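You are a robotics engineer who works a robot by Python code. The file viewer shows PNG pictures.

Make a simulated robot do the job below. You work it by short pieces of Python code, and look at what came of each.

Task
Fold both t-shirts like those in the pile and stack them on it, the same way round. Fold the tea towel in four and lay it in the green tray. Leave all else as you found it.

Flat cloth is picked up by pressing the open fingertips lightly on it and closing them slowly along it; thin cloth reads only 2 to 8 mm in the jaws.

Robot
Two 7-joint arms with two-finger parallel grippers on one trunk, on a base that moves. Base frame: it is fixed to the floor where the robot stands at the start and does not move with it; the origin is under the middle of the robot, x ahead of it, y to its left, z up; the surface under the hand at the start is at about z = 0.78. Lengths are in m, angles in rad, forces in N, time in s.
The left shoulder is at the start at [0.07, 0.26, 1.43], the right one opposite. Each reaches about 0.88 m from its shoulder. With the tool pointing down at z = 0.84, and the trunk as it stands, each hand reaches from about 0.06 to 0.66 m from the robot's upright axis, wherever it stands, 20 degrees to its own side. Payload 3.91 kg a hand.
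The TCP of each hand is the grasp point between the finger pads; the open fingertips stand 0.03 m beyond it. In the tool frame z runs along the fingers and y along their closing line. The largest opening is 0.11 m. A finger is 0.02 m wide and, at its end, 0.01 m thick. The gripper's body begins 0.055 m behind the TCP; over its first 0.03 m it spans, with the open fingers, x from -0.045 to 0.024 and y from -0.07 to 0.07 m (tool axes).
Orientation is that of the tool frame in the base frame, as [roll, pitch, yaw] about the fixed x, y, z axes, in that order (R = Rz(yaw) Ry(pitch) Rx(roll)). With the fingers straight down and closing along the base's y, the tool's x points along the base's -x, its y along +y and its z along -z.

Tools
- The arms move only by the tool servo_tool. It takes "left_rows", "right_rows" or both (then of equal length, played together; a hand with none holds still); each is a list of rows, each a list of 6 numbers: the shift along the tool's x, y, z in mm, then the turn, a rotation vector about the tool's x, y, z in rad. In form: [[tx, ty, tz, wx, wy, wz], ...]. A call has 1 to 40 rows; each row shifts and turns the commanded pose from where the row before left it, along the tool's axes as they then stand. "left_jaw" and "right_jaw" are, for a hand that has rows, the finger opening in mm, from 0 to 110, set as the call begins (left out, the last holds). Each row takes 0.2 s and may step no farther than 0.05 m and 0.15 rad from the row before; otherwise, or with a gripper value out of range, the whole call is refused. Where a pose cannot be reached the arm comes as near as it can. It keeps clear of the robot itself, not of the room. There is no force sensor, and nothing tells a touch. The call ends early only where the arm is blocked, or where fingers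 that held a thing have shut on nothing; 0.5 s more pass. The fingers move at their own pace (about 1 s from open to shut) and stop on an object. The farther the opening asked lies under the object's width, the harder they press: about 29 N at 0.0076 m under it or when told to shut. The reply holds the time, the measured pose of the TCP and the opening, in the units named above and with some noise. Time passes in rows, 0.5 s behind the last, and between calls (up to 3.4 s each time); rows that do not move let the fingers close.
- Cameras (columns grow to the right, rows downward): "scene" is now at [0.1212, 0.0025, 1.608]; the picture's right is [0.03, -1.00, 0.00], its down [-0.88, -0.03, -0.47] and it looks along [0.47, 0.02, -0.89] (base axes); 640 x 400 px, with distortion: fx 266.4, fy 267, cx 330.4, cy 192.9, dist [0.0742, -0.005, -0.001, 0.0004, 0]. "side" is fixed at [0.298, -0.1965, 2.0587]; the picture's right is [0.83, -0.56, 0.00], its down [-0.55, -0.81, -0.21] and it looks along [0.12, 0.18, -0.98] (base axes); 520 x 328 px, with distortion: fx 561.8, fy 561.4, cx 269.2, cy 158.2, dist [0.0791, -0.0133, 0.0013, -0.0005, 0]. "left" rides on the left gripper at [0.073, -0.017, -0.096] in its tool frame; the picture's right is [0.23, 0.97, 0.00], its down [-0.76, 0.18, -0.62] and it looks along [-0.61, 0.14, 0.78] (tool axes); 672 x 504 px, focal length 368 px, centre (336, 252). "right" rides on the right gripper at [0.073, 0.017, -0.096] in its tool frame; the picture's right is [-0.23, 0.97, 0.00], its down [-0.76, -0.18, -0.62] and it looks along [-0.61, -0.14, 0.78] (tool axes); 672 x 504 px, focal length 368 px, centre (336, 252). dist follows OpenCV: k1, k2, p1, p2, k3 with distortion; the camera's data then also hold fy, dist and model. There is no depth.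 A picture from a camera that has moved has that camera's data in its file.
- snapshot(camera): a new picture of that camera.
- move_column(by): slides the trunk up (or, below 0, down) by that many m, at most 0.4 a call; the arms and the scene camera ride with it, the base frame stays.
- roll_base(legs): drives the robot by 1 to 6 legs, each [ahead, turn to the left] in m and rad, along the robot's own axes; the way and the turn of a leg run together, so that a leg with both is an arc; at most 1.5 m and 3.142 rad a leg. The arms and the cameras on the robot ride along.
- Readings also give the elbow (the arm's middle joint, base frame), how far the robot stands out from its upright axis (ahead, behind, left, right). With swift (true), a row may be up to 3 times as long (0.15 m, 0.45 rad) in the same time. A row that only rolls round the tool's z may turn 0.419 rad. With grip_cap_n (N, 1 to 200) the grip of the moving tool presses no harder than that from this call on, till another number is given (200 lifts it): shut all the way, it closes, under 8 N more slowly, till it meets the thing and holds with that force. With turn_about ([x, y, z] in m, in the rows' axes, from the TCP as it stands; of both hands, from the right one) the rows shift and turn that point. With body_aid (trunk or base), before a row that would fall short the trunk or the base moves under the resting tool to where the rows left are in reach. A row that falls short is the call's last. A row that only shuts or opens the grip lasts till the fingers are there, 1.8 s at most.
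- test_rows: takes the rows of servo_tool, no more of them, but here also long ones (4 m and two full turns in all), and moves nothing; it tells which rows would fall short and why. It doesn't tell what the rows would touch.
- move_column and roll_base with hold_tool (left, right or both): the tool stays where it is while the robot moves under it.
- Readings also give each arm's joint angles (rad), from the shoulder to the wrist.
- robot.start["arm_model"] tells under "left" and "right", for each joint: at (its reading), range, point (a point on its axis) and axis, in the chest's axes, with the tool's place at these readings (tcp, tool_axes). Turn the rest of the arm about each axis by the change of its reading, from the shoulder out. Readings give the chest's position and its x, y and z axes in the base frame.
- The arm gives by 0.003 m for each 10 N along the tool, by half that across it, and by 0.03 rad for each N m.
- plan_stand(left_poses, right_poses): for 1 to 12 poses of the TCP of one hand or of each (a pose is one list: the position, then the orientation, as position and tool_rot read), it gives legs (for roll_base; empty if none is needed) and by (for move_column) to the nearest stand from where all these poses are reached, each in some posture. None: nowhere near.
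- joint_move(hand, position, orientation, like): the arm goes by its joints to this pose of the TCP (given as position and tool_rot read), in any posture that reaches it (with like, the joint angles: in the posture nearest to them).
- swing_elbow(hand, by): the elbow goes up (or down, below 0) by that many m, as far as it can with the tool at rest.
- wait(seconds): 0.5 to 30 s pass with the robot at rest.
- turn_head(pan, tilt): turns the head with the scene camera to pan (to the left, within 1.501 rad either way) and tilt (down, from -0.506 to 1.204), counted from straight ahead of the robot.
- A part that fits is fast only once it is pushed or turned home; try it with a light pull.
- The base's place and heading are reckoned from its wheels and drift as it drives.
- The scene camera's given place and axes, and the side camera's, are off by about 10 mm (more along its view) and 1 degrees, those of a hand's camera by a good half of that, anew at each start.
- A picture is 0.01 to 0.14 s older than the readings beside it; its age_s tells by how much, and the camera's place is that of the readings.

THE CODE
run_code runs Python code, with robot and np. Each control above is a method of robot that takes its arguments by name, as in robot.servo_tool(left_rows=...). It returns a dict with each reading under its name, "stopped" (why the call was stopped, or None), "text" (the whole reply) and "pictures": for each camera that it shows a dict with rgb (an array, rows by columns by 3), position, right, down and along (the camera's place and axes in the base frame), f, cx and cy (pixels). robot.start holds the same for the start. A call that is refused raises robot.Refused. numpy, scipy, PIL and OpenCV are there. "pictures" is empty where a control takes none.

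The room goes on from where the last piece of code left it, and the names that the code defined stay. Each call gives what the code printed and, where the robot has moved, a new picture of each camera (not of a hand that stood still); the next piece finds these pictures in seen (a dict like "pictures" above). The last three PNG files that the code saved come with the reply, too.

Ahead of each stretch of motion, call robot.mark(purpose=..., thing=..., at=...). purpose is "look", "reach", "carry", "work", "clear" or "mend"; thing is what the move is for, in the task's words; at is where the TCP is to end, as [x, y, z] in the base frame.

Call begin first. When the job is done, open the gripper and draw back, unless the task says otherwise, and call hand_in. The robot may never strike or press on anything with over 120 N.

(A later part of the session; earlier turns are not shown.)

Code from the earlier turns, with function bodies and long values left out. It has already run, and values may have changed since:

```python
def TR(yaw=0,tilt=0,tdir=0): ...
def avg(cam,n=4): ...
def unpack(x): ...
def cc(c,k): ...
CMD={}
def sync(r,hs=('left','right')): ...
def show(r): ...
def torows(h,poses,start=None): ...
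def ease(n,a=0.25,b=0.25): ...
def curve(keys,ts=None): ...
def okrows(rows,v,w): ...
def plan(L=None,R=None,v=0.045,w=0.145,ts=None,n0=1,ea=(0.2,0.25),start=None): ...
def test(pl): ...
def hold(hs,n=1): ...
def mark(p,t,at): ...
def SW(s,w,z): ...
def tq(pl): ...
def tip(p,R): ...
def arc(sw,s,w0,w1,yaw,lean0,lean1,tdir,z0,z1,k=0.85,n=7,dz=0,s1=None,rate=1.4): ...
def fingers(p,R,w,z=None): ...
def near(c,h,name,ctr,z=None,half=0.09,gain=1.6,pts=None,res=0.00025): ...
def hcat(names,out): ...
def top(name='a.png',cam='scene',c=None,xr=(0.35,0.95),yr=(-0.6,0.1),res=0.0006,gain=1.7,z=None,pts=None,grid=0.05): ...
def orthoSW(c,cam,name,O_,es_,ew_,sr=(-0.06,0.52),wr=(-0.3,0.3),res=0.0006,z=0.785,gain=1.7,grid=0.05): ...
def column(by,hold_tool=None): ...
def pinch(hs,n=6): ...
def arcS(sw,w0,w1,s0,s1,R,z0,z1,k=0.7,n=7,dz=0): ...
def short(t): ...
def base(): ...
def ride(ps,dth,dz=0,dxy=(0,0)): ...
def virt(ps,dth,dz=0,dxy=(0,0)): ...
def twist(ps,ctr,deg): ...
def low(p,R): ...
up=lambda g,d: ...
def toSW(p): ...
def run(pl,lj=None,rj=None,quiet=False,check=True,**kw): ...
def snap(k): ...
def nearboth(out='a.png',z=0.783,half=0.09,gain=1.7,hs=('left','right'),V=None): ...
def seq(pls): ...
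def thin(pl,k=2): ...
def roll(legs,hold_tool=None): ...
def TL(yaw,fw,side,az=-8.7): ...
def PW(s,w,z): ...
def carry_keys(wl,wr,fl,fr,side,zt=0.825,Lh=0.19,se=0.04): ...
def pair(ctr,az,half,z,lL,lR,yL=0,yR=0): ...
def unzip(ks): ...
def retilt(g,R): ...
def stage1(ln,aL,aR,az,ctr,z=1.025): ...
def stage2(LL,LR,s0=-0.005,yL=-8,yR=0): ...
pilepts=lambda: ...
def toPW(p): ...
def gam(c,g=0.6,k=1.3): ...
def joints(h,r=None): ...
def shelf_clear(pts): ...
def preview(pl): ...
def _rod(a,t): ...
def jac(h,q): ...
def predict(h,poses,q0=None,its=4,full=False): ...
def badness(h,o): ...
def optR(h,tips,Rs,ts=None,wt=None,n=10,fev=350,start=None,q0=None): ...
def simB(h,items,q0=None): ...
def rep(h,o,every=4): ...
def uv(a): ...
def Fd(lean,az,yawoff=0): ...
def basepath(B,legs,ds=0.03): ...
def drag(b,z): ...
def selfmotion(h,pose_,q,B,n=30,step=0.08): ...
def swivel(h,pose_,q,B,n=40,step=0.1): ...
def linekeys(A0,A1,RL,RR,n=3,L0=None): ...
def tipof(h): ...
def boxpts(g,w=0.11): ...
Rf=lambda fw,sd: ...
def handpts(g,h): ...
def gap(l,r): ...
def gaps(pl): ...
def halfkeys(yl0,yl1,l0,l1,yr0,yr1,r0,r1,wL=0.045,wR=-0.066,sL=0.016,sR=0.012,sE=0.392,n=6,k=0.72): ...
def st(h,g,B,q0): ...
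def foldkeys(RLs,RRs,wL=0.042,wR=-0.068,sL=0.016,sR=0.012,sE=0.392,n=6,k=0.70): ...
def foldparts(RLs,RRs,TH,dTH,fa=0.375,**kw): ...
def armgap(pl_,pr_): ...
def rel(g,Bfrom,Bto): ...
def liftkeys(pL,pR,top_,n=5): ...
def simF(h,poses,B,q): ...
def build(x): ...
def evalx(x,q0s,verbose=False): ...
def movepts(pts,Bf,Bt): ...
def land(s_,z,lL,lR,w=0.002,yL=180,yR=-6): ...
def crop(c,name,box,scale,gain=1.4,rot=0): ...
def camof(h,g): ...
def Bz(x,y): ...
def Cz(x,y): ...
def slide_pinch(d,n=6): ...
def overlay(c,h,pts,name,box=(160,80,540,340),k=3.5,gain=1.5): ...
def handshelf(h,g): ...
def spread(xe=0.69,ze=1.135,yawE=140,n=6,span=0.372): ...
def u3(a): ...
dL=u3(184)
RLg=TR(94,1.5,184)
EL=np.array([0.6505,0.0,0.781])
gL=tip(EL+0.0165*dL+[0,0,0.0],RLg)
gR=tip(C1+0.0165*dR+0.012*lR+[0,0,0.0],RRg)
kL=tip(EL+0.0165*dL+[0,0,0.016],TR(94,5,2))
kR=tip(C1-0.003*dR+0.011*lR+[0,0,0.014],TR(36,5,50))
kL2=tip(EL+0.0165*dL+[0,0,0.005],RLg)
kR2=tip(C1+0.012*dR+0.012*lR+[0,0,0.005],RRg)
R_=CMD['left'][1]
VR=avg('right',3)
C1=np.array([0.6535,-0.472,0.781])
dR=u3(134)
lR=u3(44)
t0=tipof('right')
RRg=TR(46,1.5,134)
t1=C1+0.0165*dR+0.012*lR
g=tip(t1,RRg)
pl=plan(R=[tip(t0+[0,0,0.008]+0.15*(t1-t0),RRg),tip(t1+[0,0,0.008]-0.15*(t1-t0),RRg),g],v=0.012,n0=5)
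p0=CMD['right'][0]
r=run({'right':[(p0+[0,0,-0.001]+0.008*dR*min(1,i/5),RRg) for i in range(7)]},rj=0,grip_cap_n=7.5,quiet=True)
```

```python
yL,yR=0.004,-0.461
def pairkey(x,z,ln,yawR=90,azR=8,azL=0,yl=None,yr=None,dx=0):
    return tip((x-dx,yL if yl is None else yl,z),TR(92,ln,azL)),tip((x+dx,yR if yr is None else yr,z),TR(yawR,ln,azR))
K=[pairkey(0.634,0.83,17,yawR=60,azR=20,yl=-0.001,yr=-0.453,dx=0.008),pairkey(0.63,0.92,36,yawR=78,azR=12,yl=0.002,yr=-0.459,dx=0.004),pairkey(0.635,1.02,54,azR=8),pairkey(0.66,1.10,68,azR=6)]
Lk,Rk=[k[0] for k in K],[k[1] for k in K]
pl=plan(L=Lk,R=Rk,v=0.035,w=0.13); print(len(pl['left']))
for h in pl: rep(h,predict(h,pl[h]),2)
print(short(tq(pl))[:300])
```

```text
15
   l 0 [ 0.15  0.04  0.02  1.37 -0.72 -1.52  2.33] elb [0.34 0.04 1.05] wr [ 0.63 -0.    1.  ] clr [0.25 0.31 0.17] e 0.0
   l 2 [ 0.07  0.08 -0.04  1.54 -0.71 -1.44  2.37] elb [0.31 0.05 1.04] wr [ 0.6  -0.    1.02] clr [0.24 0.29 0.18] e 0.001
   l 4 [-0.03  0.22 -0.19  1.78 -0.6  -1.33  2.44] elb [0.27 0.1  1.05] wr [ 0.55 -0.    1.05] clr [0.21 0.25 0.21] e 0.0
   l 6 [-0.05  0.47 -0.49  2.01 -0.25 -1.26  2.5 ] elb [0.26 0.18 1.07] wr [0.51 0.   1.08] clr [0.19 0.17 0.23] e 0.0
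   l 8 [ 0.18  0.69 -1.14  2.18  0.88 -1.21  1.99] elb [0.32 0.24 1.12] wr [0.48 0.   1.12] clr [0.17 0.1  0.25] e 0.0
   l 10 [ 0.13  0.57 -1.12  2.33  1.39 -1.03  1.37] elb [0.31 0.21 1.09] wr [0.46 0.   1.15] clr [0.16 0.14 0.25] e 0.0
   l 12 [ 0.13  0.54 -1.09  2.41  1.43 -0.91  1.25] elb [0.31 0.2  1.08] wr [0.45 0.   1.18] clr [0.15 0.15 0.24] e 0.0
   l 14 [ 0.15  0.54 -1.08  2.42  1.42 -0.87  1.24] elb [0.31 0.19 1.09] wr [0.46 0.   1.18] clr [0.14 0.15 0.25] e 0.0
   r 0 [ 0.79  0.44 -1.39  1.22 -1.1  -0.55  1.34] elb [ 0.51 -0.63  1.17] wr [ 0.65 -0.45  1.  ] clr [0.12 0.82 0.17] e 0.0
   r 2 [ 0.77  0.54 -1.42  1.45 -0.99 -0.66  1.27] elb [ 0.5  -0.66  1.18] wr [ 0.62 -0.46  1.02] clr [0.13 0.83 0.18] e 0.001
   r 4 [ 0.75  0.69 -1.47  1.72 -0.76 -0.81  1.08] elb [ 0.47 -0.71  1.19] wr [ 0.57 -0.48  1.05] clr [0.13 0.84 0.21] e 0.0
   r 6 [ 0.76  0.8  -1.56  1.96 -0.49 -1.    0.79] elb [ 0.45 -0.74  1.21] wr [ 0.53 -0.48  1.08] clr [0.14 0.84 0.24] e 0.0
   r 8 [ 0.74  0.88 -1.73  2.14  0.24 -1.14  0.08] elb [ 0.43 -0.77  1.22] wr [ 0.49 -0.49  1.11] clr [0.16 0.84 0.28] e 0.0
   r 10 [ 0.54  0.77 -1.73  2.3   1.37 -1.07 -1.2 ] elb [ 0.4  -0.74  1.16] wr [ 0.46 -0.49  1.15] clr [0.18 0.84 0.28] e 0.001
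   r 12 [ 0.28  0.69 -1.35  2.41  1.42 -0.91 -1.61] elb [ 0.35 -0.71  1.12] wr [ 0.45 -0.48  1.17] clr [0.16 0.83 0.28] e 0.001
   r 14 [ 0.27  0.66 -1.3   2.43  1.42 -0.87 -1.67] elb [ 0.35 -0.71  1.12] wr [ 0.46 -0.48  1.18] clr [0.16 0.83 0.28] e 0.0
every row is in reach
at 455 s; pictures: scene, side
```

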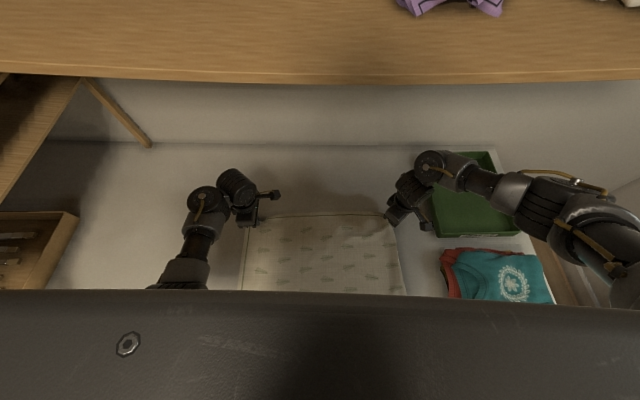

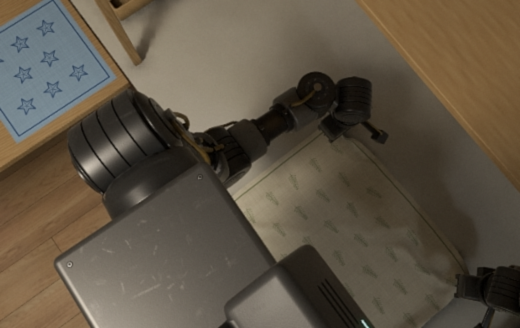

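```python
for azL,azR in((6,14),(12,18),(18,22)):
    K=[pairkey(0.634,0.83,17,yawR=60,azR=22,azL=azL,yl=-0.001,yr=-0.453,dx=0.008),pairkey(0.63,0.92,36,yawR=78,azR=azR+2,azL=azL,yl=0.002,yr=-0.459,dx=0.004),pairkey(0.64,1.02,54,azR=azR,azL=azL*0.7),pairkey(0.67,1.10,68,azR=azR,azL=azL*0.4)]
    Lk,Rk=[k[0] for k in K],[k[1] for k in K]
    pl=plan(L=Lk,R=Rk,v=0.035,w=0.13); print(azL,azR)
    for h in pl: rep(h,predict(h,pl[h]),5)
```

```text
6 14
   l 0 [ 0.15  0.04  0.02  1.37 -0.72 -1.52  2.33] elb [0.34 0.04 1.05] wr [ 0.63 -0.    1.  ] clr [0.25 0.31 0.17] e 0.0
   l 5 [-0.01  0.4  -0.45  1.9  -0.4  -1.32  2.55] elb [0.28 0.16 1.06] wr [ 0.53 -0.01  1.06] clr [0.2  0.19 0.22] e 0.0
   l 10 [ 1.19  0.69 -2.4   2.11  1.22 -1.28  2.59] elb [0.52 0.25 1.28] wr [0.53 0.02 1.15] clr [0.02 0.1  0.29] e 0.074
   l 14 [ 0.    0.38 -0.79  2.39  1.19 -0.9   1.16] elb [0.27 0.14 1.06] wr [ 0.47 -0.    1.18] clr [0.13 0.2  0.22] e 0.0
   r 0 [ 0.79  0.44 -1.39  1.22 -1.1  -0.55  1.34] elb [ 0.51 -0.63  1.17] wr [ 0.65 -0.45  1.  ] clr [0.12 0.82 0.17] e 0.0
   r 5 [ 0.75  0.75 -1.5   1.84 -0.64 -0.88  0.94] elb [ 0.46 -0.73  1.2 ] wr [ 0.55 -0.48  1.06] clr [0.13 0.84 0.23] e 0.0
   r 10 [ 0.54  0.92 -1.61  2.28  0.84 -1.02 -0.69] elb [ 0.39 -0.78  1.2 ] wr [ 0.47 -0.5   1.15] clr [0.17 0.84 0.29] e 0.0
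   r 14 [ 0.48  0.9  -1.5   2.38  1.08 -0.86 -1.01] elb [ 0.38 -0.77  1.19] wr [ 0.47 -0.51  1.18] clr [0.14 0.84 0.31] e 0.0
12 18
   l 0 [ 0.15  0.04  0.01  1.37 -0.72 -1.52  2.33] elb [0.34 0.04 1.05] wr [ 0.63 -0.    1.  ] clr [0.24 0.31 0.17] e 0.0
   l 5 [ 0.05  0.45 -0.57  1.9  -0.36 -1.37  2.63] elb [0.29 0.17 1.07] wr [ 0.53 -0.02  1.07] clr [0.2  0.17 0.23] e 0.0
   l 10 [ 1.17  0.78 -2.04  2.19  0.53 -1.47  2.92] elb [0.51 0.27 1.29] wr [ 0.54 -0.01  1.19] clr [0.03 0.08 0.35] e 0.094
   l 14 [ 1.39  0.85 -2.04  2.25  0.52 -1.42  2.92] elb [0.51 0.29 1.36] wr [0.57 0.01 1.26] clr [0.   0.06 0.42] e 0.138
   r 0 [ 0.79  0.44 -1.39  1.22 -1.1  -0.55  1.34] elb [ 0.51 -0.63  1.17] wr [ 0.65 -0.45  1.  ] clr [0.12 0.82 0.17] e 0.0
   r 5 [ 0.74  0.76 -1.5   1.84 -0.62 -0.86  0.93] elb [ 0.46 -0.73  1.2 ] wr [ 0.55 -0.49  1.06] clr [0.14 0.84 0.23] e 0.0
   r 10 [ 0.54  0.98 -1.56  2.28  0.6  -0.95 -0.47] elb [ 0.38 -0.79  1.21] wr [ 0.47 -0.52  1.15] clr [0.17 0.84 0.3 ] e 0.0
   r 14 [ 0.48  0.98 -1.46  2.37  0.85 -0.81 -0.75] elb [ 0.37 -0.79  1.21] wr [ 0.48 -0.52  1.18] clr [0.14 0.84 0.32] e 0.0
18 22
   l 0 [ 0.15  0.04  0.01  1.37 -0.72 -1.52  2.33] elb [0.34 0.04 1.05] wr [ 0.63 -0.    1.  ] clr [0.24 0.31 0.17] e 0.0
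   l 5 [ 0.1   0.48 -0.65  1.89 -0.36 -1.42  2.69] elb [0.31 0.18 1.08] wr [ 0.53 -0.03  1.07] clr [0.2  0.16 0.23] e 0.0
   l 10 [ 1.38  0.5  -2.53  2.11  0.97 -1.58  2.93] elb [0.58 0.19 1.33] wr [ 0.54 -0.04  1.16] clr [-0.04  0.17  0.32] e 0.079
   l 14 [ 1.55  0.54 -2.53  2.09  0.97 -1.48  2.93] elb [0.58 0.2  1.39] wr [ 0.59 -0.02  1.21] clr [-0.05  0.15  0.37] e 0.127
   r 0 [ 0.79  0.44 -1.39  1.22 -1.1  -0.55  1.34] elb [ 0.51 -0.63  1.17] wr [ 0.65 -0.45  1.  ] clr [0.12 0.82 0.17] e 0.0
   r 5 [ 0.74  0.77 -1.49  1.84 -0.61 -0.83  0.92] elb [ 0.46 -0.74  1.2 ] wr [ 0.55 -0.49  1.06] clr [0.14 0.84 0.23] e 0.0
   r 10 [ 0.55  1.02 -1.52  2.27  0.43 -0.88 -0.29] elb [ 0.38 -0.8   1.23] wr [ 0.48 -0.53  1.15] clr [0.17 0.84 0.31] e 0.0
   r 14 [ 0.51  1.05 -1.43  2.35  0.67 -0.75 -0.52] elb [ 0.37 -0.81  1.23] wr [ 0.48 -0.54  1.18] clr [0.14 0.84 0.33] e 0.0
at 455 s; pictures: none, as the robot has not moved
```

```python
for azL in(-4,-10,-16):
    azR=12
    K=[pairkey(0.634,0.825,26,yawR=62,azR=20,azL=azL,yl=-0.001,yr=-0.453,dx=0.008),pairkey(0.632,0.915,48,yawR=80,azR=azR+2,azL=azL,yl=0.002,yr=-0.459,dx=0.004),pairkey(0.64,1.02,64,azR=azR,azL=azL*0.8),pairkey(0.665,1.10,75,azR=azR,azL=azL*0.6)]
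    Lk,Rk=[k[0] for k in K],[k[1] for k in K]
    pl=plan(L=Lk,R=Rk,v=0.035,w=0.13); print(azL,azR,len(pl['left']))
    for h in pl: rep(h,predict(h,pl[h]),4)
```

```text
-4 12 19
   l 0 [ 0.16  0.04  0.02  1.36 -0.72 -1.51  2.33] elb [0.34 0.04 1.05] wr [ 0.63 -0.    1.  ] clr [0.25 0.31 0.17] e 0.0
   l 4 [ 0.    0.2  -0.19  1.62 -0.58 -1.28  2.41] elb [0.28 0.09 1.05] wr [0.57 0.   1.01] clr [0.24 0.25 0.18] e 0.002
   l 8 [-0.1   0.49 -0.6   1.91  0.11 -1.02  2.26] elb [0.24 0.19 1.07] wr [0.49 0.01 1.04] clr [0.24 0.17 0.2 ] e 0.001
   l 12 [-0.2   0.51 -0.65  2.17  0.61 -0.81  1.83] elb [0.2  0.19 1.08] wr [0.45 0.01 1.1 ] clr [0.21 0.18 0.24] e 0.001
   l 16 [-0.18  0.45 -0.61  2.34  0.71 -0.72  1.62] elb [0.21 0.17 1.07] wr [0.45 0.01 1.15] clr [0.17 0.19 0.23] e 0.001
   l 18 [-0.17  0.44 -0.6   2.35  0.71 -0.71  1.6 ] elb [0.22 0.17 1.07] wr [0.45 0.01 1.16] clr [0.16 0.19 0.23] e 0.0
   r 0 [ 0.79  0.43 -1.39  1.21 -1.1  -0.55  1.34] elb [ 0.51 -0.63  1.17] wr [ 0.65 -0.45  1.  ] clr [0.12 0.82 0.17] e 0.0
   r 4 [ 0.73  0.62 -1.47  1.57 -0.74 -0.74  1.13] elb [ 0.47 -0.69  1.18] wr [ 0.59 -0.47  1.02] clr [0.14 0.83 0.18] e 0.002
   r 8 [ 0.68  0.8  -1.7   1.88  0.07 -0.93  0.43] elb [ 0.43 -0.75  1.19] wr [ 0.51 -0.49  1.04] clr [0.17 0.84 0.2 ] e 0.0
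   r 12 [ 0.58  0.83 -1.84  2.12  1.07 -0.86 -0.66] elb [ 0.4  -0.76  1.18] wr [ 0.46 -0.5   1.09] clr [0.21 0.84 0.24] e 0.0
   r 16 [ 0.53  0.84 -1.74  2.34  1.37 -0.68 -1.16] elb [ 0.39 -0.76  1.18] wr [ 0.45 -0.5   1.15] clr [0.18 0.84 0.28] e 0.001
   r 18 [ 0.54  0.84 -1.73  2.35  1.38 -0.67 -1.17] elb [ 0.39 -0.76  1.18] wr [ 0.46 -0.51  1.16] clr [0.17 0.84 0.29] e 0.0
-10 12 19
   l 0 [ 0.16  0.04  0.02  1.36 -0.72 -1.51  2.33] elb [0.34 0.04 1.05] wr [ 0.63 -0.    1.  ] clr [0.25 0.31 0.17] e 0.0
   l 4 [-0.    0.16 -0.11  1.62 -0.63 -1.27  2.38] elb [0.28 0.08 1.04] wr [0.57 0.01 1.01] clr [0.24 0.26 0.18] e 0.001
   l 8 [-0.18  0.37 -0.34  1.91 -0.16 -0.97  2.27] elb [0.21 0.15 1.06] wr [0.5  0.02 1.04] clr [0.24 0.21 0.2 ] e 0.0
   l 12 [-0.32  0.39 -0.32  2.18  0.14 -0.78  2.01] elb [0.17 0.16 1.07] wr [0.45 0.03 1.1 ] clr [0.21 0.22 0.23] e 0.001
   l 16 [-0.29  0.32 -0.28  2.33  0.23 -0.71  1.84] elb [0.17 0.13 1.06] wr [0.45 0.03 1.15] clr [0.17 0.24 0.22] e 0.001
   l 18 [-0.28  0.31 -0.28  2.34  0.24 -0.71  1.82] elb [0.18 0.13 1.06] wr [0.45 0.03 1.16] clr [0.16 0.24 0.22] e 0.0
   r 0 [ 0.79  0.43 -1.39  1.21 -1.1  -0.55  1.34] elb [ 0.51 -0.63  1.17] wr [ 0.65 -0.45  1.  ] clr [0.12 0.82 0.17] e 0.0
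   r 4 [ 0.73  0.62 -1.47  1.57 -0.74 -0.74  1.13] elb [ 0.47 -0.69  1.18] wr [ 0.59 -0.47  1.02] clr [0.14 0.83 0.18] e 0.002
   r 8 [ 0.68  0.8  -1.7   1.88  0.07 -0.93  0.43] elb [ 0.43 -0.75  1.19] wr [ 0.51 -0.49  1.04] clr [0.17 0.84 0.2 ] e 0.0
   r 12 [ 0.58  0.83 -1.84  2.12  1.07 -0.86 -0.66] elb [ 0.4  -0.76  1.18] wr [ 0.46 -0.5   1.09] clr [0.21 0.84 0.24] e 0.0
   r 16 [ 0.53  0.84 -1.74  2.34  1.37 -0.68 -1.16] elb [ 0.39 -0.76  1.18] wr [ 0.45 -0.5   1.15] clr [0.18 0.84 0.28] e 0.001
   r 18 [ 0.54  0.84 -1.73  2.35  1.38 -0.67 -1.17] elb [ 0.39 -0.76  1.18] wr [ 0.46 -0.51  1.16] clr [0.17 0.84 0.29] e 0.0
-16 12 19
   l 0 [ 0.16  0.04  0.02  1.36 -0.72 -1.51  2.32] elb [0.34 0.04 1.05] wr [ 0.63 -0.    1.  ] clr [0.25 0.31 0.17] e 0.0
   l 4 [-0.01  0.13 -0.04  1.61 -0.68 -1.27  2.35] elb [0.28 0.07 1.04] wr [0.57 0.01 1.01] clr [0.24 0.28 0.18] e 0.001
   l 8 [-0.21  0.25 -0.1   1.89 -0.44 -0.94  2.28] elb [0.2  0.11 1.05] wr [0.5  0.04 1.04] clr [0.24 0.24 0.2 ] e 0.0
   l 12 [-0.35  0.25 -0.04  2.17 -0.3  -0.74  2.17] elb [0.15 0.11 1.06] wr [0.45 0.05 1.1 ] clr [0.21 0.25 0.22] e 0.0
   l 16 [-0.32  0.18 -0.    2.33 -0.21 -0.69  2.05] elb [0.16 0.09 1.05] wr [0.45 0.04 1.15] clr [0.16 0.27 0.21] e 0.001
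   l 18 [-0.3   0.17 -0.    2.34 -0.21 -0.69  2.03] elb [0.17 0.09 1.05] wr [0.46 0.04 1.16] clr [0.16 0.27 0.21] e 0.0
   r 0 [ 0.79  0.43 -1.39  1.21 -1.1  -0.55  1.34] elb [ 0.51 -0.63  1.17] wr [ 0.65 -0.45  1.  ] clr [0.12 0.82 0.17] e 0.0
   r 4 [ 0.73  0.62 -1.47  1.57 -0.74 -0.74  1.13] elb [ 0.47 -0.69  1.18] wr [ 0.59 -0.47  1.02] clr [0.14 0.83 0.18] e 0.002
   r 8 [ 0.68  0.8  -1.7   1.88  0.07 -0.93  0.43] elb [ 0.43 -0.75  1.19] wr [ 0.51 -0.49  1.04] clr [0.17 0.84 0.2 ] e 0.0
   r 12 [ 0.58  0.83 -1.84  2.12  1.07 -0.86 -0.66] elb [ 0.4  -0.76  1.18] wr [ 0.46 -0.5   1.09] clr [0.21 0.84 0.24] e 0.0
   r 16 [ 0.53  0.84 -1.74  2.34  1.37 -0.68 -1.16] elb [ 0.39 -0.76  1.18] wr [ 0.45 -0.5   1.15] clr [0.18 0.84 0.28] e 0.001
   r 18 [ 0.54  0.84 -1.73  2.35  1.38 -0.67 -1.17] elb [ 0.39 -0.76  1.18] wr [ 0.46 -0.51  1.16] clr [0.17 0.84 0.29] e 0.0
at 455 s; pictures: none, as the robot has not moved
```

```python
azL,azR=-12,16
K=[pairkey(0.634,0.825,25,yawR=62,azR=20,azL=azL,yl=-0.001,yr=-0.453,dx=0.008),pairkey(0.632,0.915,46,yawR=80,azR=azR,azL=azL,yl=0.002,yr=-0.459,dx=0.004),pairkey(0.64,1.02,61,azR=azR,azL=azL*0.9),pairkey(0.665,1.10,71,azR=azR,azL=azL*0.8)]
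Lk,Rk=[k[0] for k in K],[k[1] for k in K]
pl=plan(L=Lk,R=Rk,v=0.035,w=0.13); preview(pl)
mark('work','tea towel',Lk[-1][0])
run(pl)
SE=avg('scene',3); crop(SE,'a.png',(200,120,460,300),4.8,1.7)
```

```text
left q [-0.26  0.32 -0.15  2.37 -0.04 -0.81  2.07] elbow [0.19 0.14 1.06] clear shelf/rack/table [0.144 0.223 0.165] q6 min -1.52
  right q [ 0.58  0.93 -1.7   2.37  1.16 -0.74 -0.94] elbow [ 0.39 -0.78  1.21] clear shelf/rack/table [0.121 0.817 0.165] q6 min -0.93
t 459.0 stopped None base [0.1812, -0.2372, 0.01] chest z 1.417
  left [0.6368 0.0087 1.1097] w 0.0024 err [-0.2 -0.  -0.1] [0.001 0.002 0.002] elbow [0.187, 0.14, 1.061] q [-0.26  0.33 -0.17  2.37 -0.01 -0.82  2.06]
  right [ 0.638  -0.4692  1.111 ] w 0.0024 err [ 0.3 -0.4  1.2] [-0.004 -0.     0.001] elbow [0.389, -0.781, 1.203] q [ 0.56  0.93 -1.67  2.38  1.15 -0.75 -0.96]
at 459 s; pictures: scene, right, left, side, a.png
```

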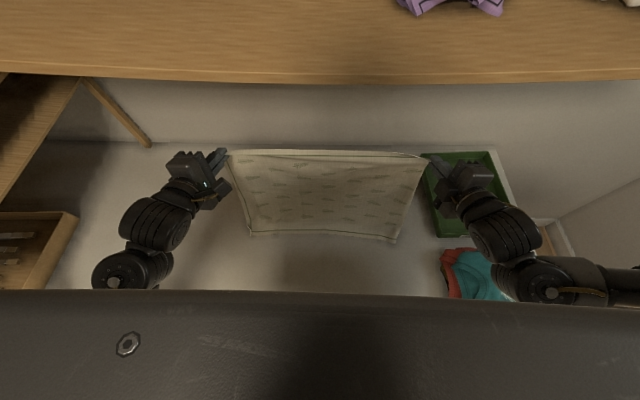

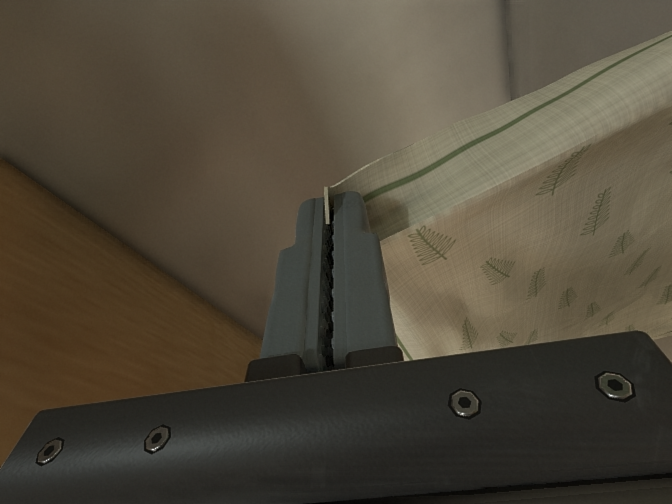

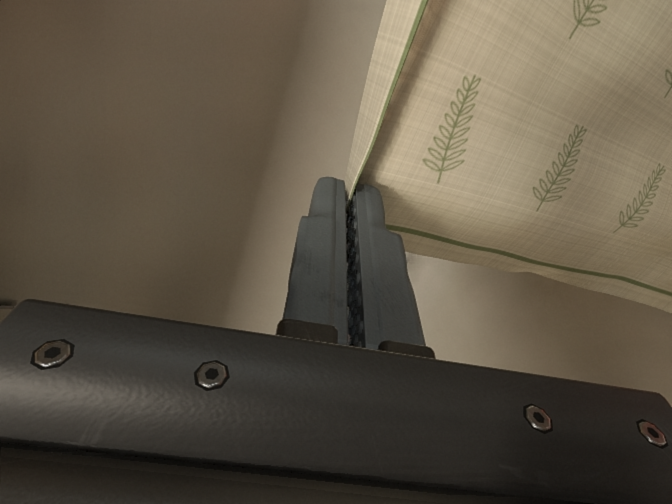

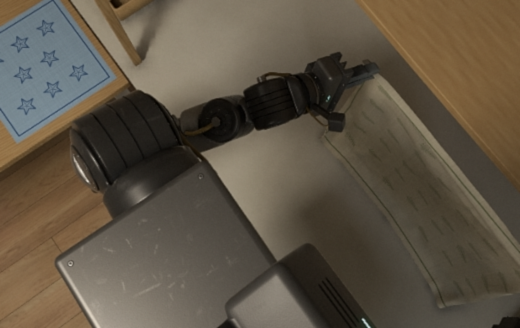

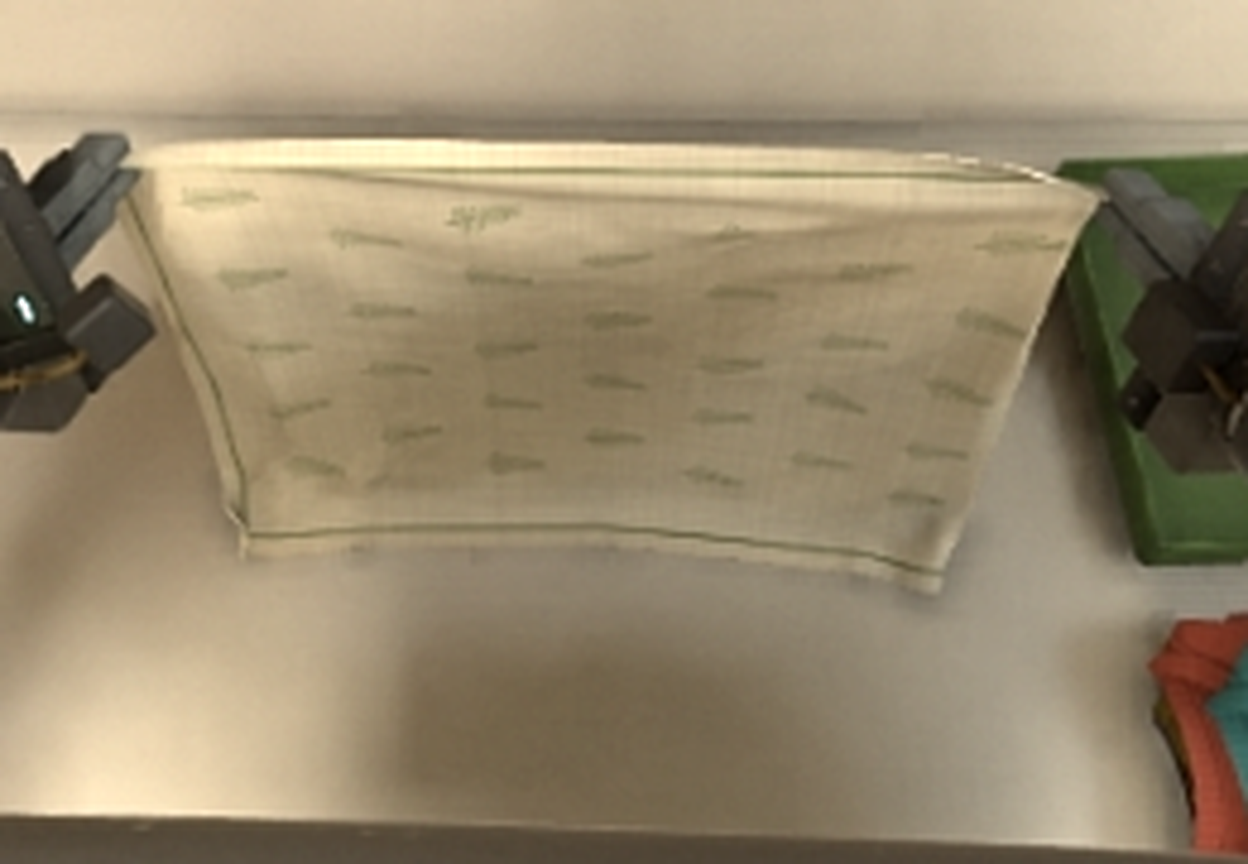

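```python
K=[pairkey(0.672,1.14,79,azR=16,azL=-9),pairkey(0.68,1.178,86,azR=16,azL=-9)]
Lk,Rk=[k[0] for k in K],[k[1] for k in K]
pl=plan(L=Lk,R=Rk,v=0.025,w=0.1); preview(pl); print(min(handshelf(h,g) for h in pl for g in pl[h]))
mark('work','tea towel',Lk[-1][0])
run(pl)
SE=avg('scene',3); crop(SE,'a.png',(200,100,460,280),4.8,1.7)
```

```text
left q [-0.23  0.28 -0.14  2.42  0.03 -0.65  1.99] elbow [0.2  0.12 1.05] clear shelf/rack/table [0.128 0.232 0.214] q6 min -0.78
  right q [ 0.56  0.92 -1.61  2.43  1.23 -0.55 -1.06] elbow [ 0.39 -0.78  1.2 ] clear shelf/rack/table [0.141 0.841 0.306] q6 min -0.7
0.053195193468994026
t 460.5 stopped None base [0.1812, -0.2372, 0.01] chest z 1.4171
  left [0.6501 0.008  1.1805] w 0.0024 err [-0.3 -0.7  0.4] [-0.002  0.002 -0.   ] elbow [0.198, 0.123, 1.055] q [-0.23  0.28 -0.14  2.42  0.03 -0.66  1.99]
  right [ 0.6512 -0.47    1.1807] w 0.0024 err [-0.  -0.8  0.6] [ 0.001 -0.001  0.002] elbow [0.382, -0.78, 1.198] q [ 0.52  0.93 -1.55  2.43  1.19 -0.55 -1.05]
at 461 s; pictures: scene, right, left, side, a.png
```

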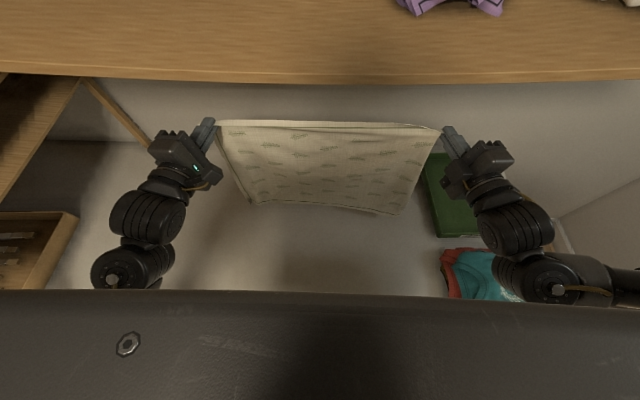

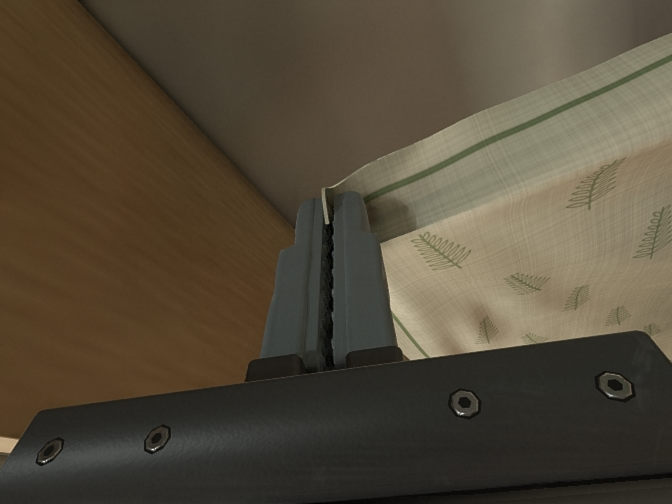

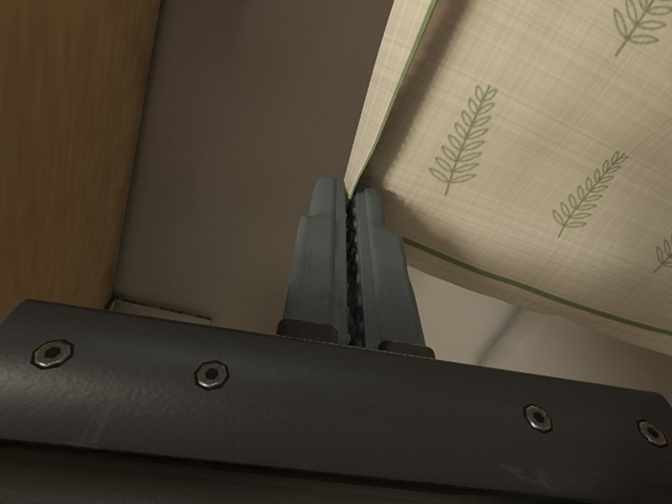

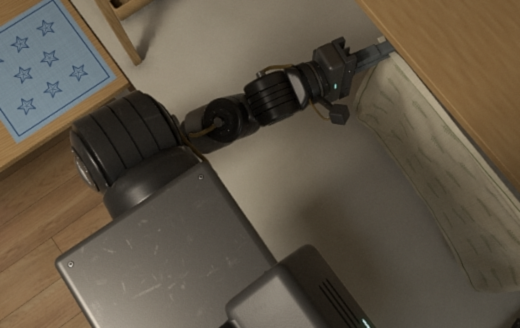

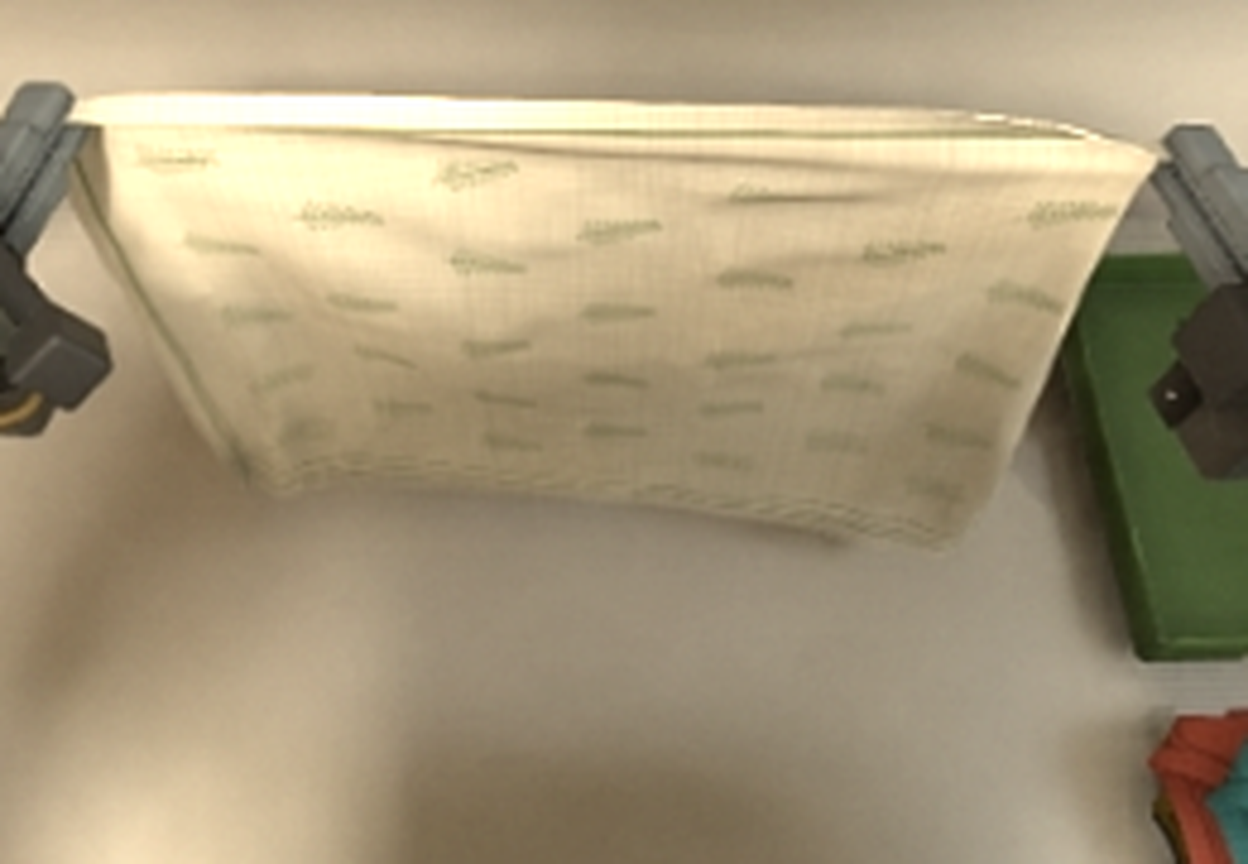

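```python
SE=avg('scene',6); DE=avg('side',6); crop(SE,'a.png',(330,105,460,235),8,1.7); crop(DE,'b.png',(400,170,520,328),6.5,1.7)
crop(snap('right'),'c.png',(272,0,672,340),2.6,1.6)
```

```text
at 465 s; pictures: a.png, b.png, c.png
```

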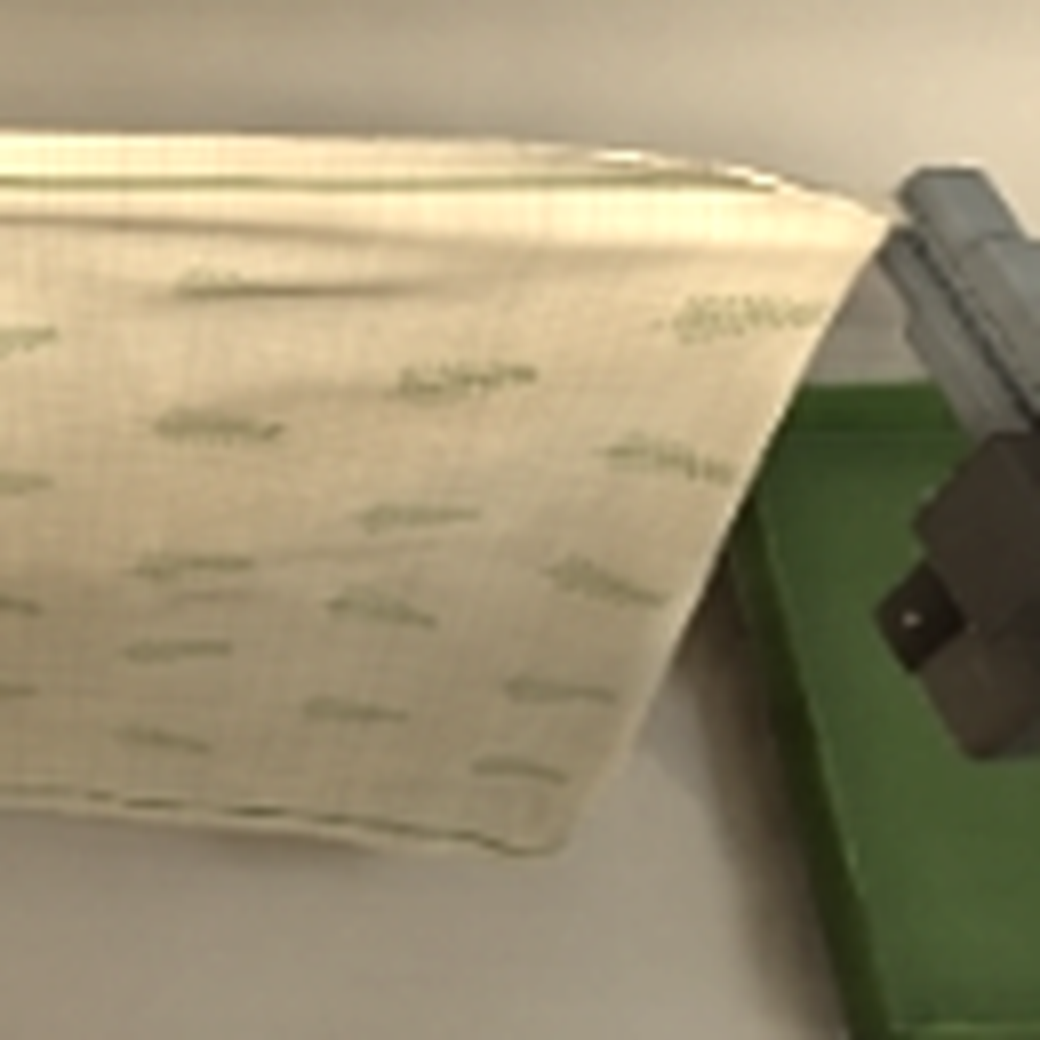

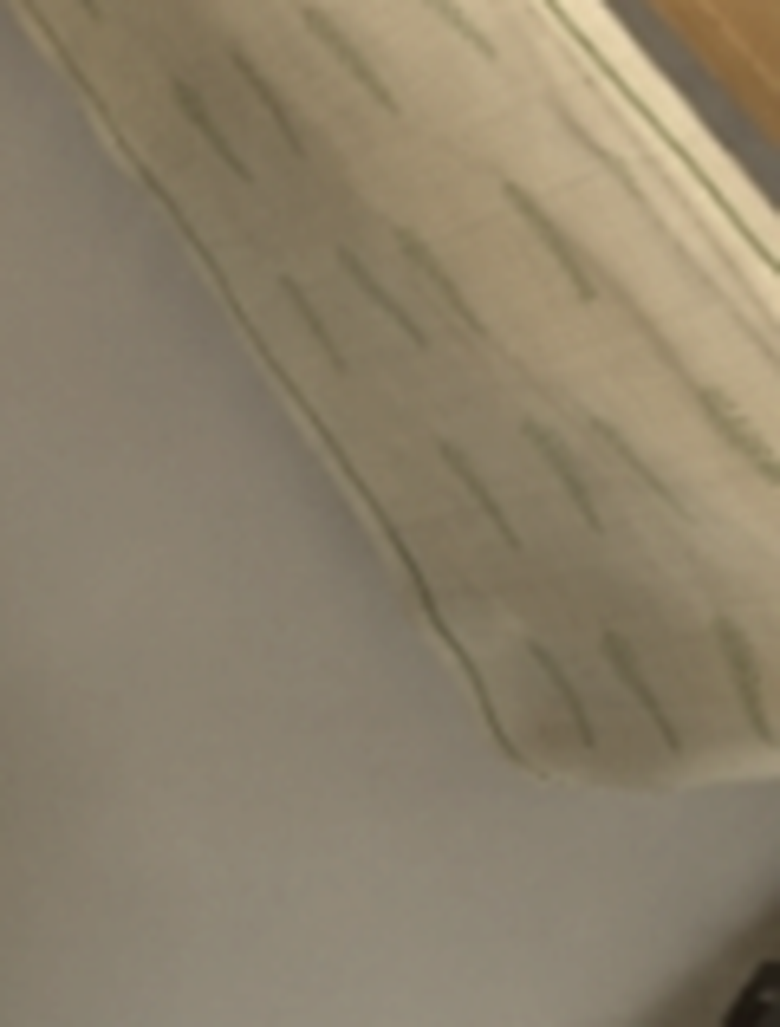

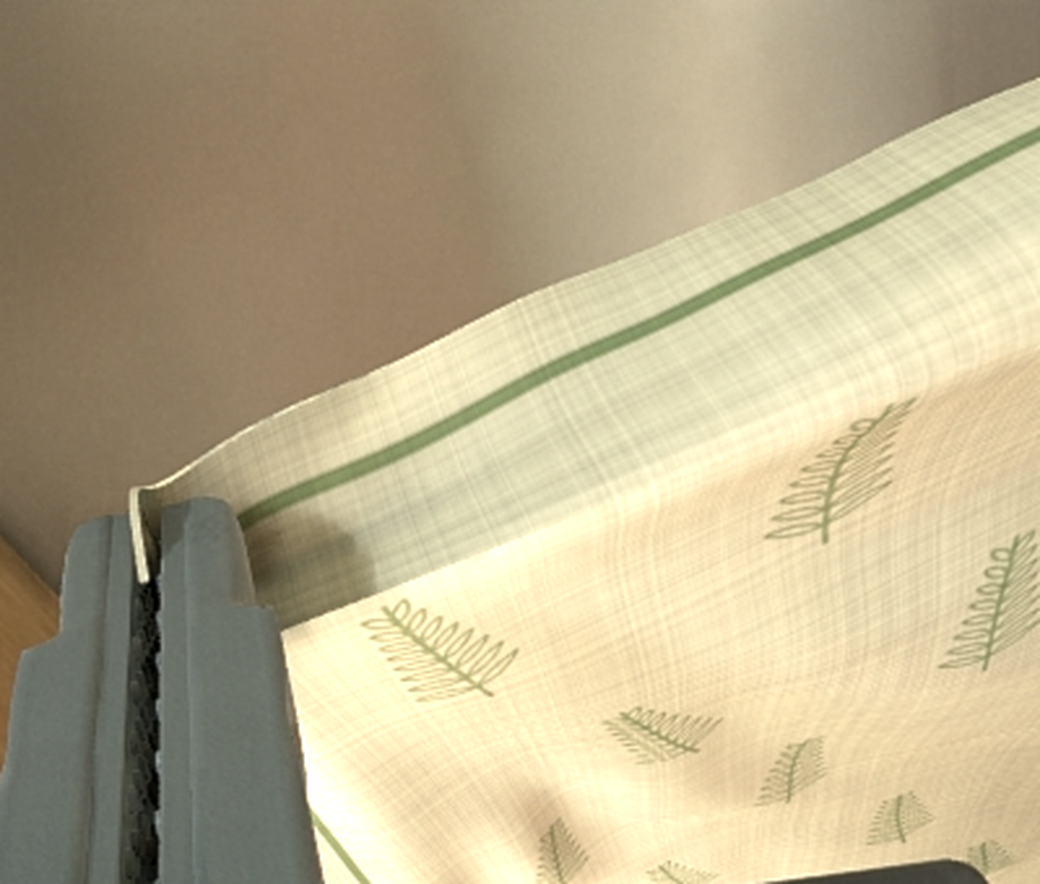

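```python
yL,yR=0.008,-0.471
K=[pairkey(0.685,1.178,82,yawR=90,azR=1,azL=-6)]
Lk,Rk=[k[0] for k in K],[k[1] for k in K]
pl=plan(L=Lk,R=Rk,v=0.02,w=0.07); rep('right',predict('right',pl['right']),2); print(short(tq(pl))[:200])
mark('work','tea towel',Rk[-1][0])
run(pl)
SE=avg('scene',2); crop(SE,'a.png',(200,100,470,240),4.8,1.7)
```

```text
r 0 [ 0.5   0.91 -1.54  2.43  1.22 -0.57 -1.11] elb [ 0.38 -0.78  1.19] wr [ 0.47 -0.52  1.19] clr [0.14 0.84 0.32] e 0.001
   r 2 [ 0.45  0.8  -1.46  2.47  1.36 -0.65 -1.41] elb [ 0.38 -0.75  1.16] wr [ 0.47 -0.5   1.2 ] clr [0.14 0.84 0.32] e 0.0
   r 4 [ 0.33  0.66 -1.27  2.48  1.43 -0.69 -1.74] elb [ 0.37 -0.7   1.12] wr [ 0.47 -0.48  1.21] clr [0.13 0.83 0.28] e 0.001
   r 6 [ 0.2   0.54 -1.06  2.48  1.36 -0.72 -1.92] elb [ 0.34 -0.67  1.09] wr [ 0.47 -0.48  1.21] clr [0.13 0.81 0.25] e 0.002
every row is in reach
t 466.4 stopped None base [0.1812, -0.2372, 0.009] chest z 1.4172
  left [0.6552 0.0098 1.1827] w 0.0024 err [-0.3 -1.3  0.5] [ 0.004 -0.002 -0.007] elbow [0.212, 0.103, 1.048] q [-0.19  0.22 -0.14  2.44  0.04 -0.8   1.87]
  right [ 0.6553 -0.4705  1.1821] w 0.0024 err [ 0.   1.  -0.1] [-0.001  0.002 -0.001] elbow [0.35, -0.67, 1.093] q [ 0.24  0.55 -1.13  2.49  1.44 -0.71 -1.95]
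at 467 s; pictures: scene, right, left, side, a.png
```

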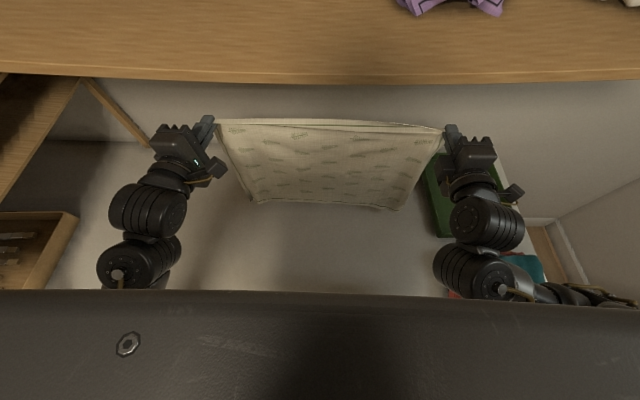

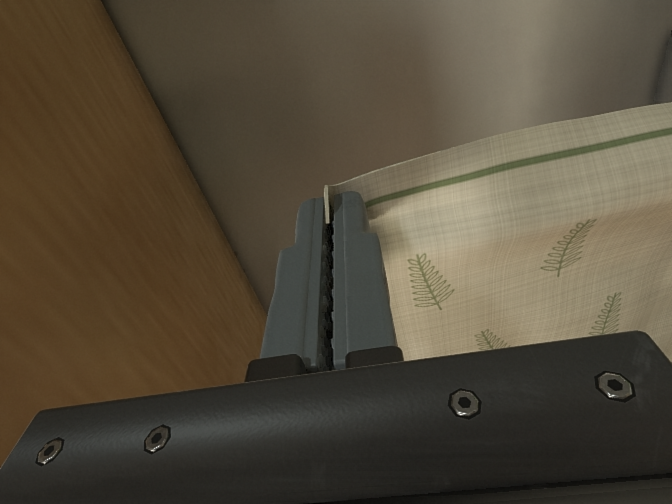

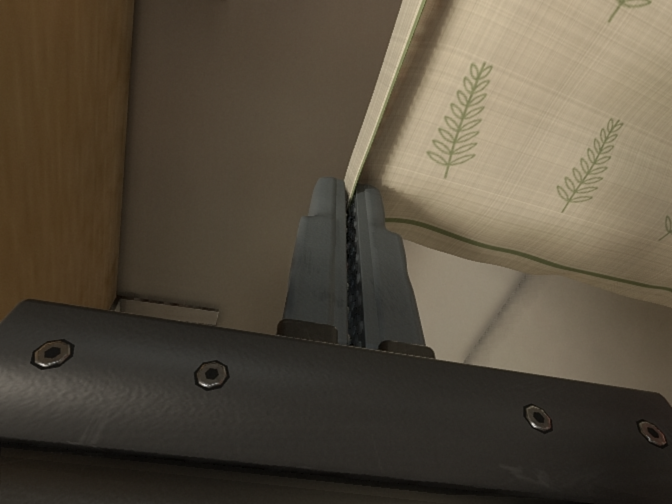

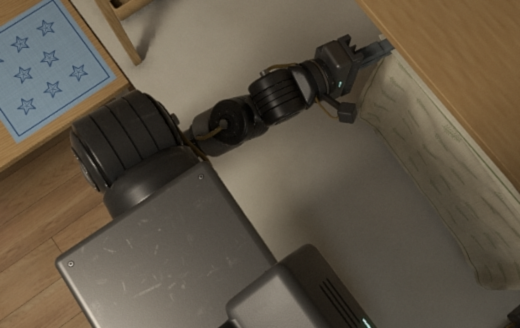

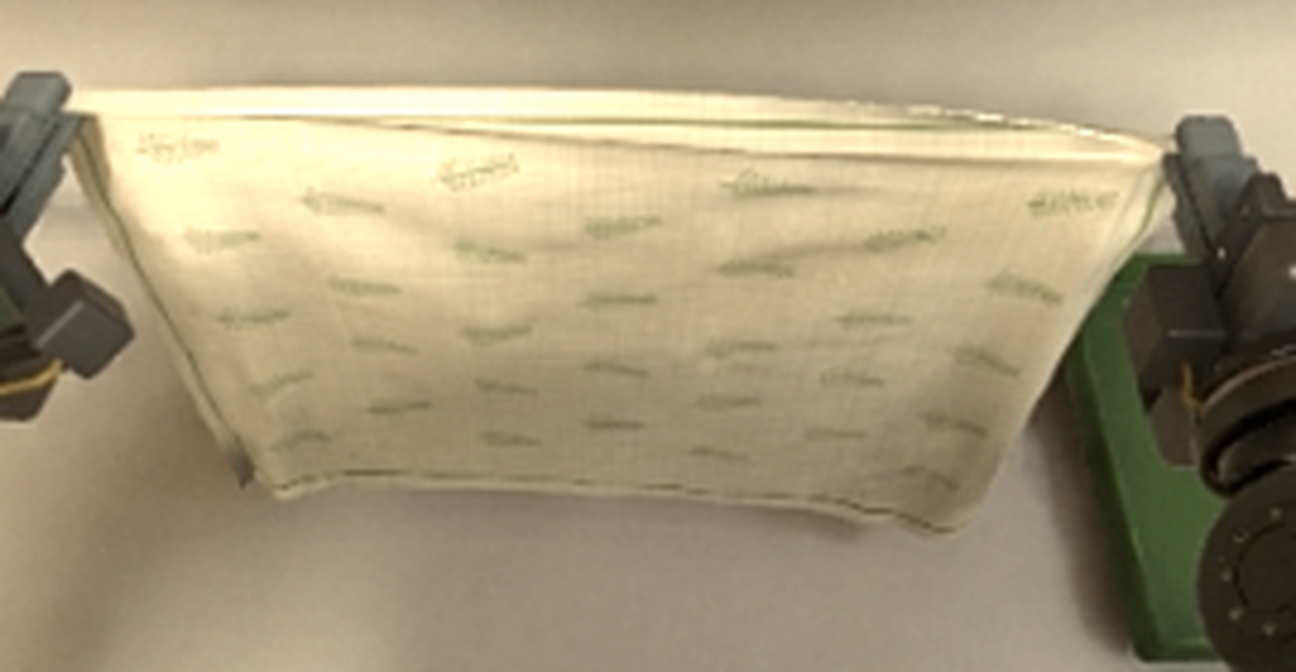

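```python
yL,yR=0.010,-0.466
K=[pairkey(0.735,1.178,83,azR=4,azL=-6),pairkey(0.775,1.174,83,azR=5,azL=-6)]
pl1=plan(L=[k[0] for k in K],R=[k[1] for k in K],v=0.018,w=0.1,ea=(0.35,0.45))
st={h:pl1[h][-1] for h in pl1}
K=[pairkey(x,z,ln,azR=az,azL=-8) for x,z,ln,az in[(0.715,1.14,75,6),(0.63,1.075,64,7),(0.545,0.995,51,8),(0.475,0.93,39,8),(0.435,0.893,31,8)]]
pl2=plan(L=[k[0] for k in K],R=[k[1] for k in K],v=0.033,w=0.12,start=st)
pl=seq([pl1,pl2]); print(len(pl1['left']),len(pl['left']),min(handshelf(h,g) for h in pl for g in pl[h]))
for h in pl: rep(h,predict(h,pl[h]),4)
print(short(tq(pl))[:200])
```

```text
9 26 0.04480703732807051
   l 0 [-0.18  0.22 -0.13  2.43  0.05 -0.8   1.87] elb [0.21 0.1  1.05] wr [0.47 0.03 1.21] clr [0.11 0.25 0.21] e 0.0
   l 4 [-0.04  0.23 -0.15  2.29  0.02 -0.77  1.92] elb [0.27 0.11 1.05] wr [0.53 0.03 1.2 ] clr [0.08 0.24 0.21] e 0.0
   l 8 [ 0.04  0.23 -0.15  2.19  0.01 -0.75  1.94] elb [0.3  0.11 1.05] wr [0.56 0.03 1.2 ] clr [0.06 0.24 0.21] e 0.0
   l 12 [-0.11  0.32 -0.15  2.33 -0.05 -0.87  2.08] elb [0.24 0.14 1.06] wr [0.5  0.04 1.2 ] clr [0.1  0.21 0.22] e 0.0
   l 16 [-0.41  0.3  -0.14  2.43 -0.02 -0.93  2.  ] elb [0.13 0.13 1.07] wr [0.42 0.04 1.16] clr [0.18 0.25 0.23] e 0.0
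   l 20 [-0.64  0.25 -0.14  2.39  0.   -0.94  1.91] elb [0.05 0.11 1.11] wr [0.35 0.03 1.12] clr [0.26 0.29 0.27] e 0.0
   l 24 [-0.74  0.22 -0.15  2.31  0.02 -1.    1.86] elb [0.02 0.1  1.12] wr [0.32 0.03 1.08] clr [0.29 0.3  0.25] e 0.0
   l 25 [-0.74  0.22 -0.15  2.3   0.02 -1.    1.86] elb [0.02 0.1  1.12] wr [0.32 0.03 1.08] clr [0.29 0.3  0.24] e 0.0
   r 0 [ 0.25  0.56 -1.14  2.48  1.43 -0.71 -1.92] elb [ 0.35 -0.67  1.1 ] wr [ 0.47 -0.48  1.21] clr [0.13 0.81 0.26] e 0.0
   r 4 [ 0.44  0.69 -1.22  2.3   1.22 -0.79 -1.45] elb [ 0.4  -0.71  1.14] wr [ 0.52 -0.48  1.2 ] clr [0.09 0.84 0.3 ] e 0.0
   r 8 [ 0.54  0.73 -1.25  2.19  1.07 -0.82 -1.21] elb [ 0.42 -0.73  1.16] wr [ 0.56 -0.49  1.2 ] clr [0.07 0.84 0.31] e 0.0
   r 12 [ 0.38  0.72 -1.25  2.35  1.22 -0.88 -1.43] elb [ 0.38 -0.72  1.14] wr [ 0.5  -0.49  1.2 ] clr [0.11 0.84 0.3 ] e 0.0
   r 16 [ 0.1   0.69 -1.27  2.47  1.4  -0.86 -1.67] elb [ 0.3  -0.71  1.11] wr [ 0.42 -0.49  1.16] clr [0.2  0.83 0.27] e 0.0
   r 20 [-0.06  0.7  -1.37  2.41  1.42 -0.89 -1.61] elb [ 0.24 -0.72  1.11] wr [ 0.35 -0.49  1.12] clr [0.28 0.83 0.27] e 0.0
   r 24 [-0.11  0.71 -1.44  2.31  1.38 -1.   -1.47] elb [ 0.23 -0.72  1.11] wr [ 0.32 -0.48  1.08] clr [0.31 0.83 0.25] e 0.001
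   r 25 [-0.11  0.72 -1.45  2.3   1.37 -1.   -1.46] elb [ 0.23 -0.72  1.11] wr [ 0.32 -0.48  1.08] clr [0.31 0.83 0.24] e 0.0
every row is in reach
at 467 s; pictures: scene, side
```

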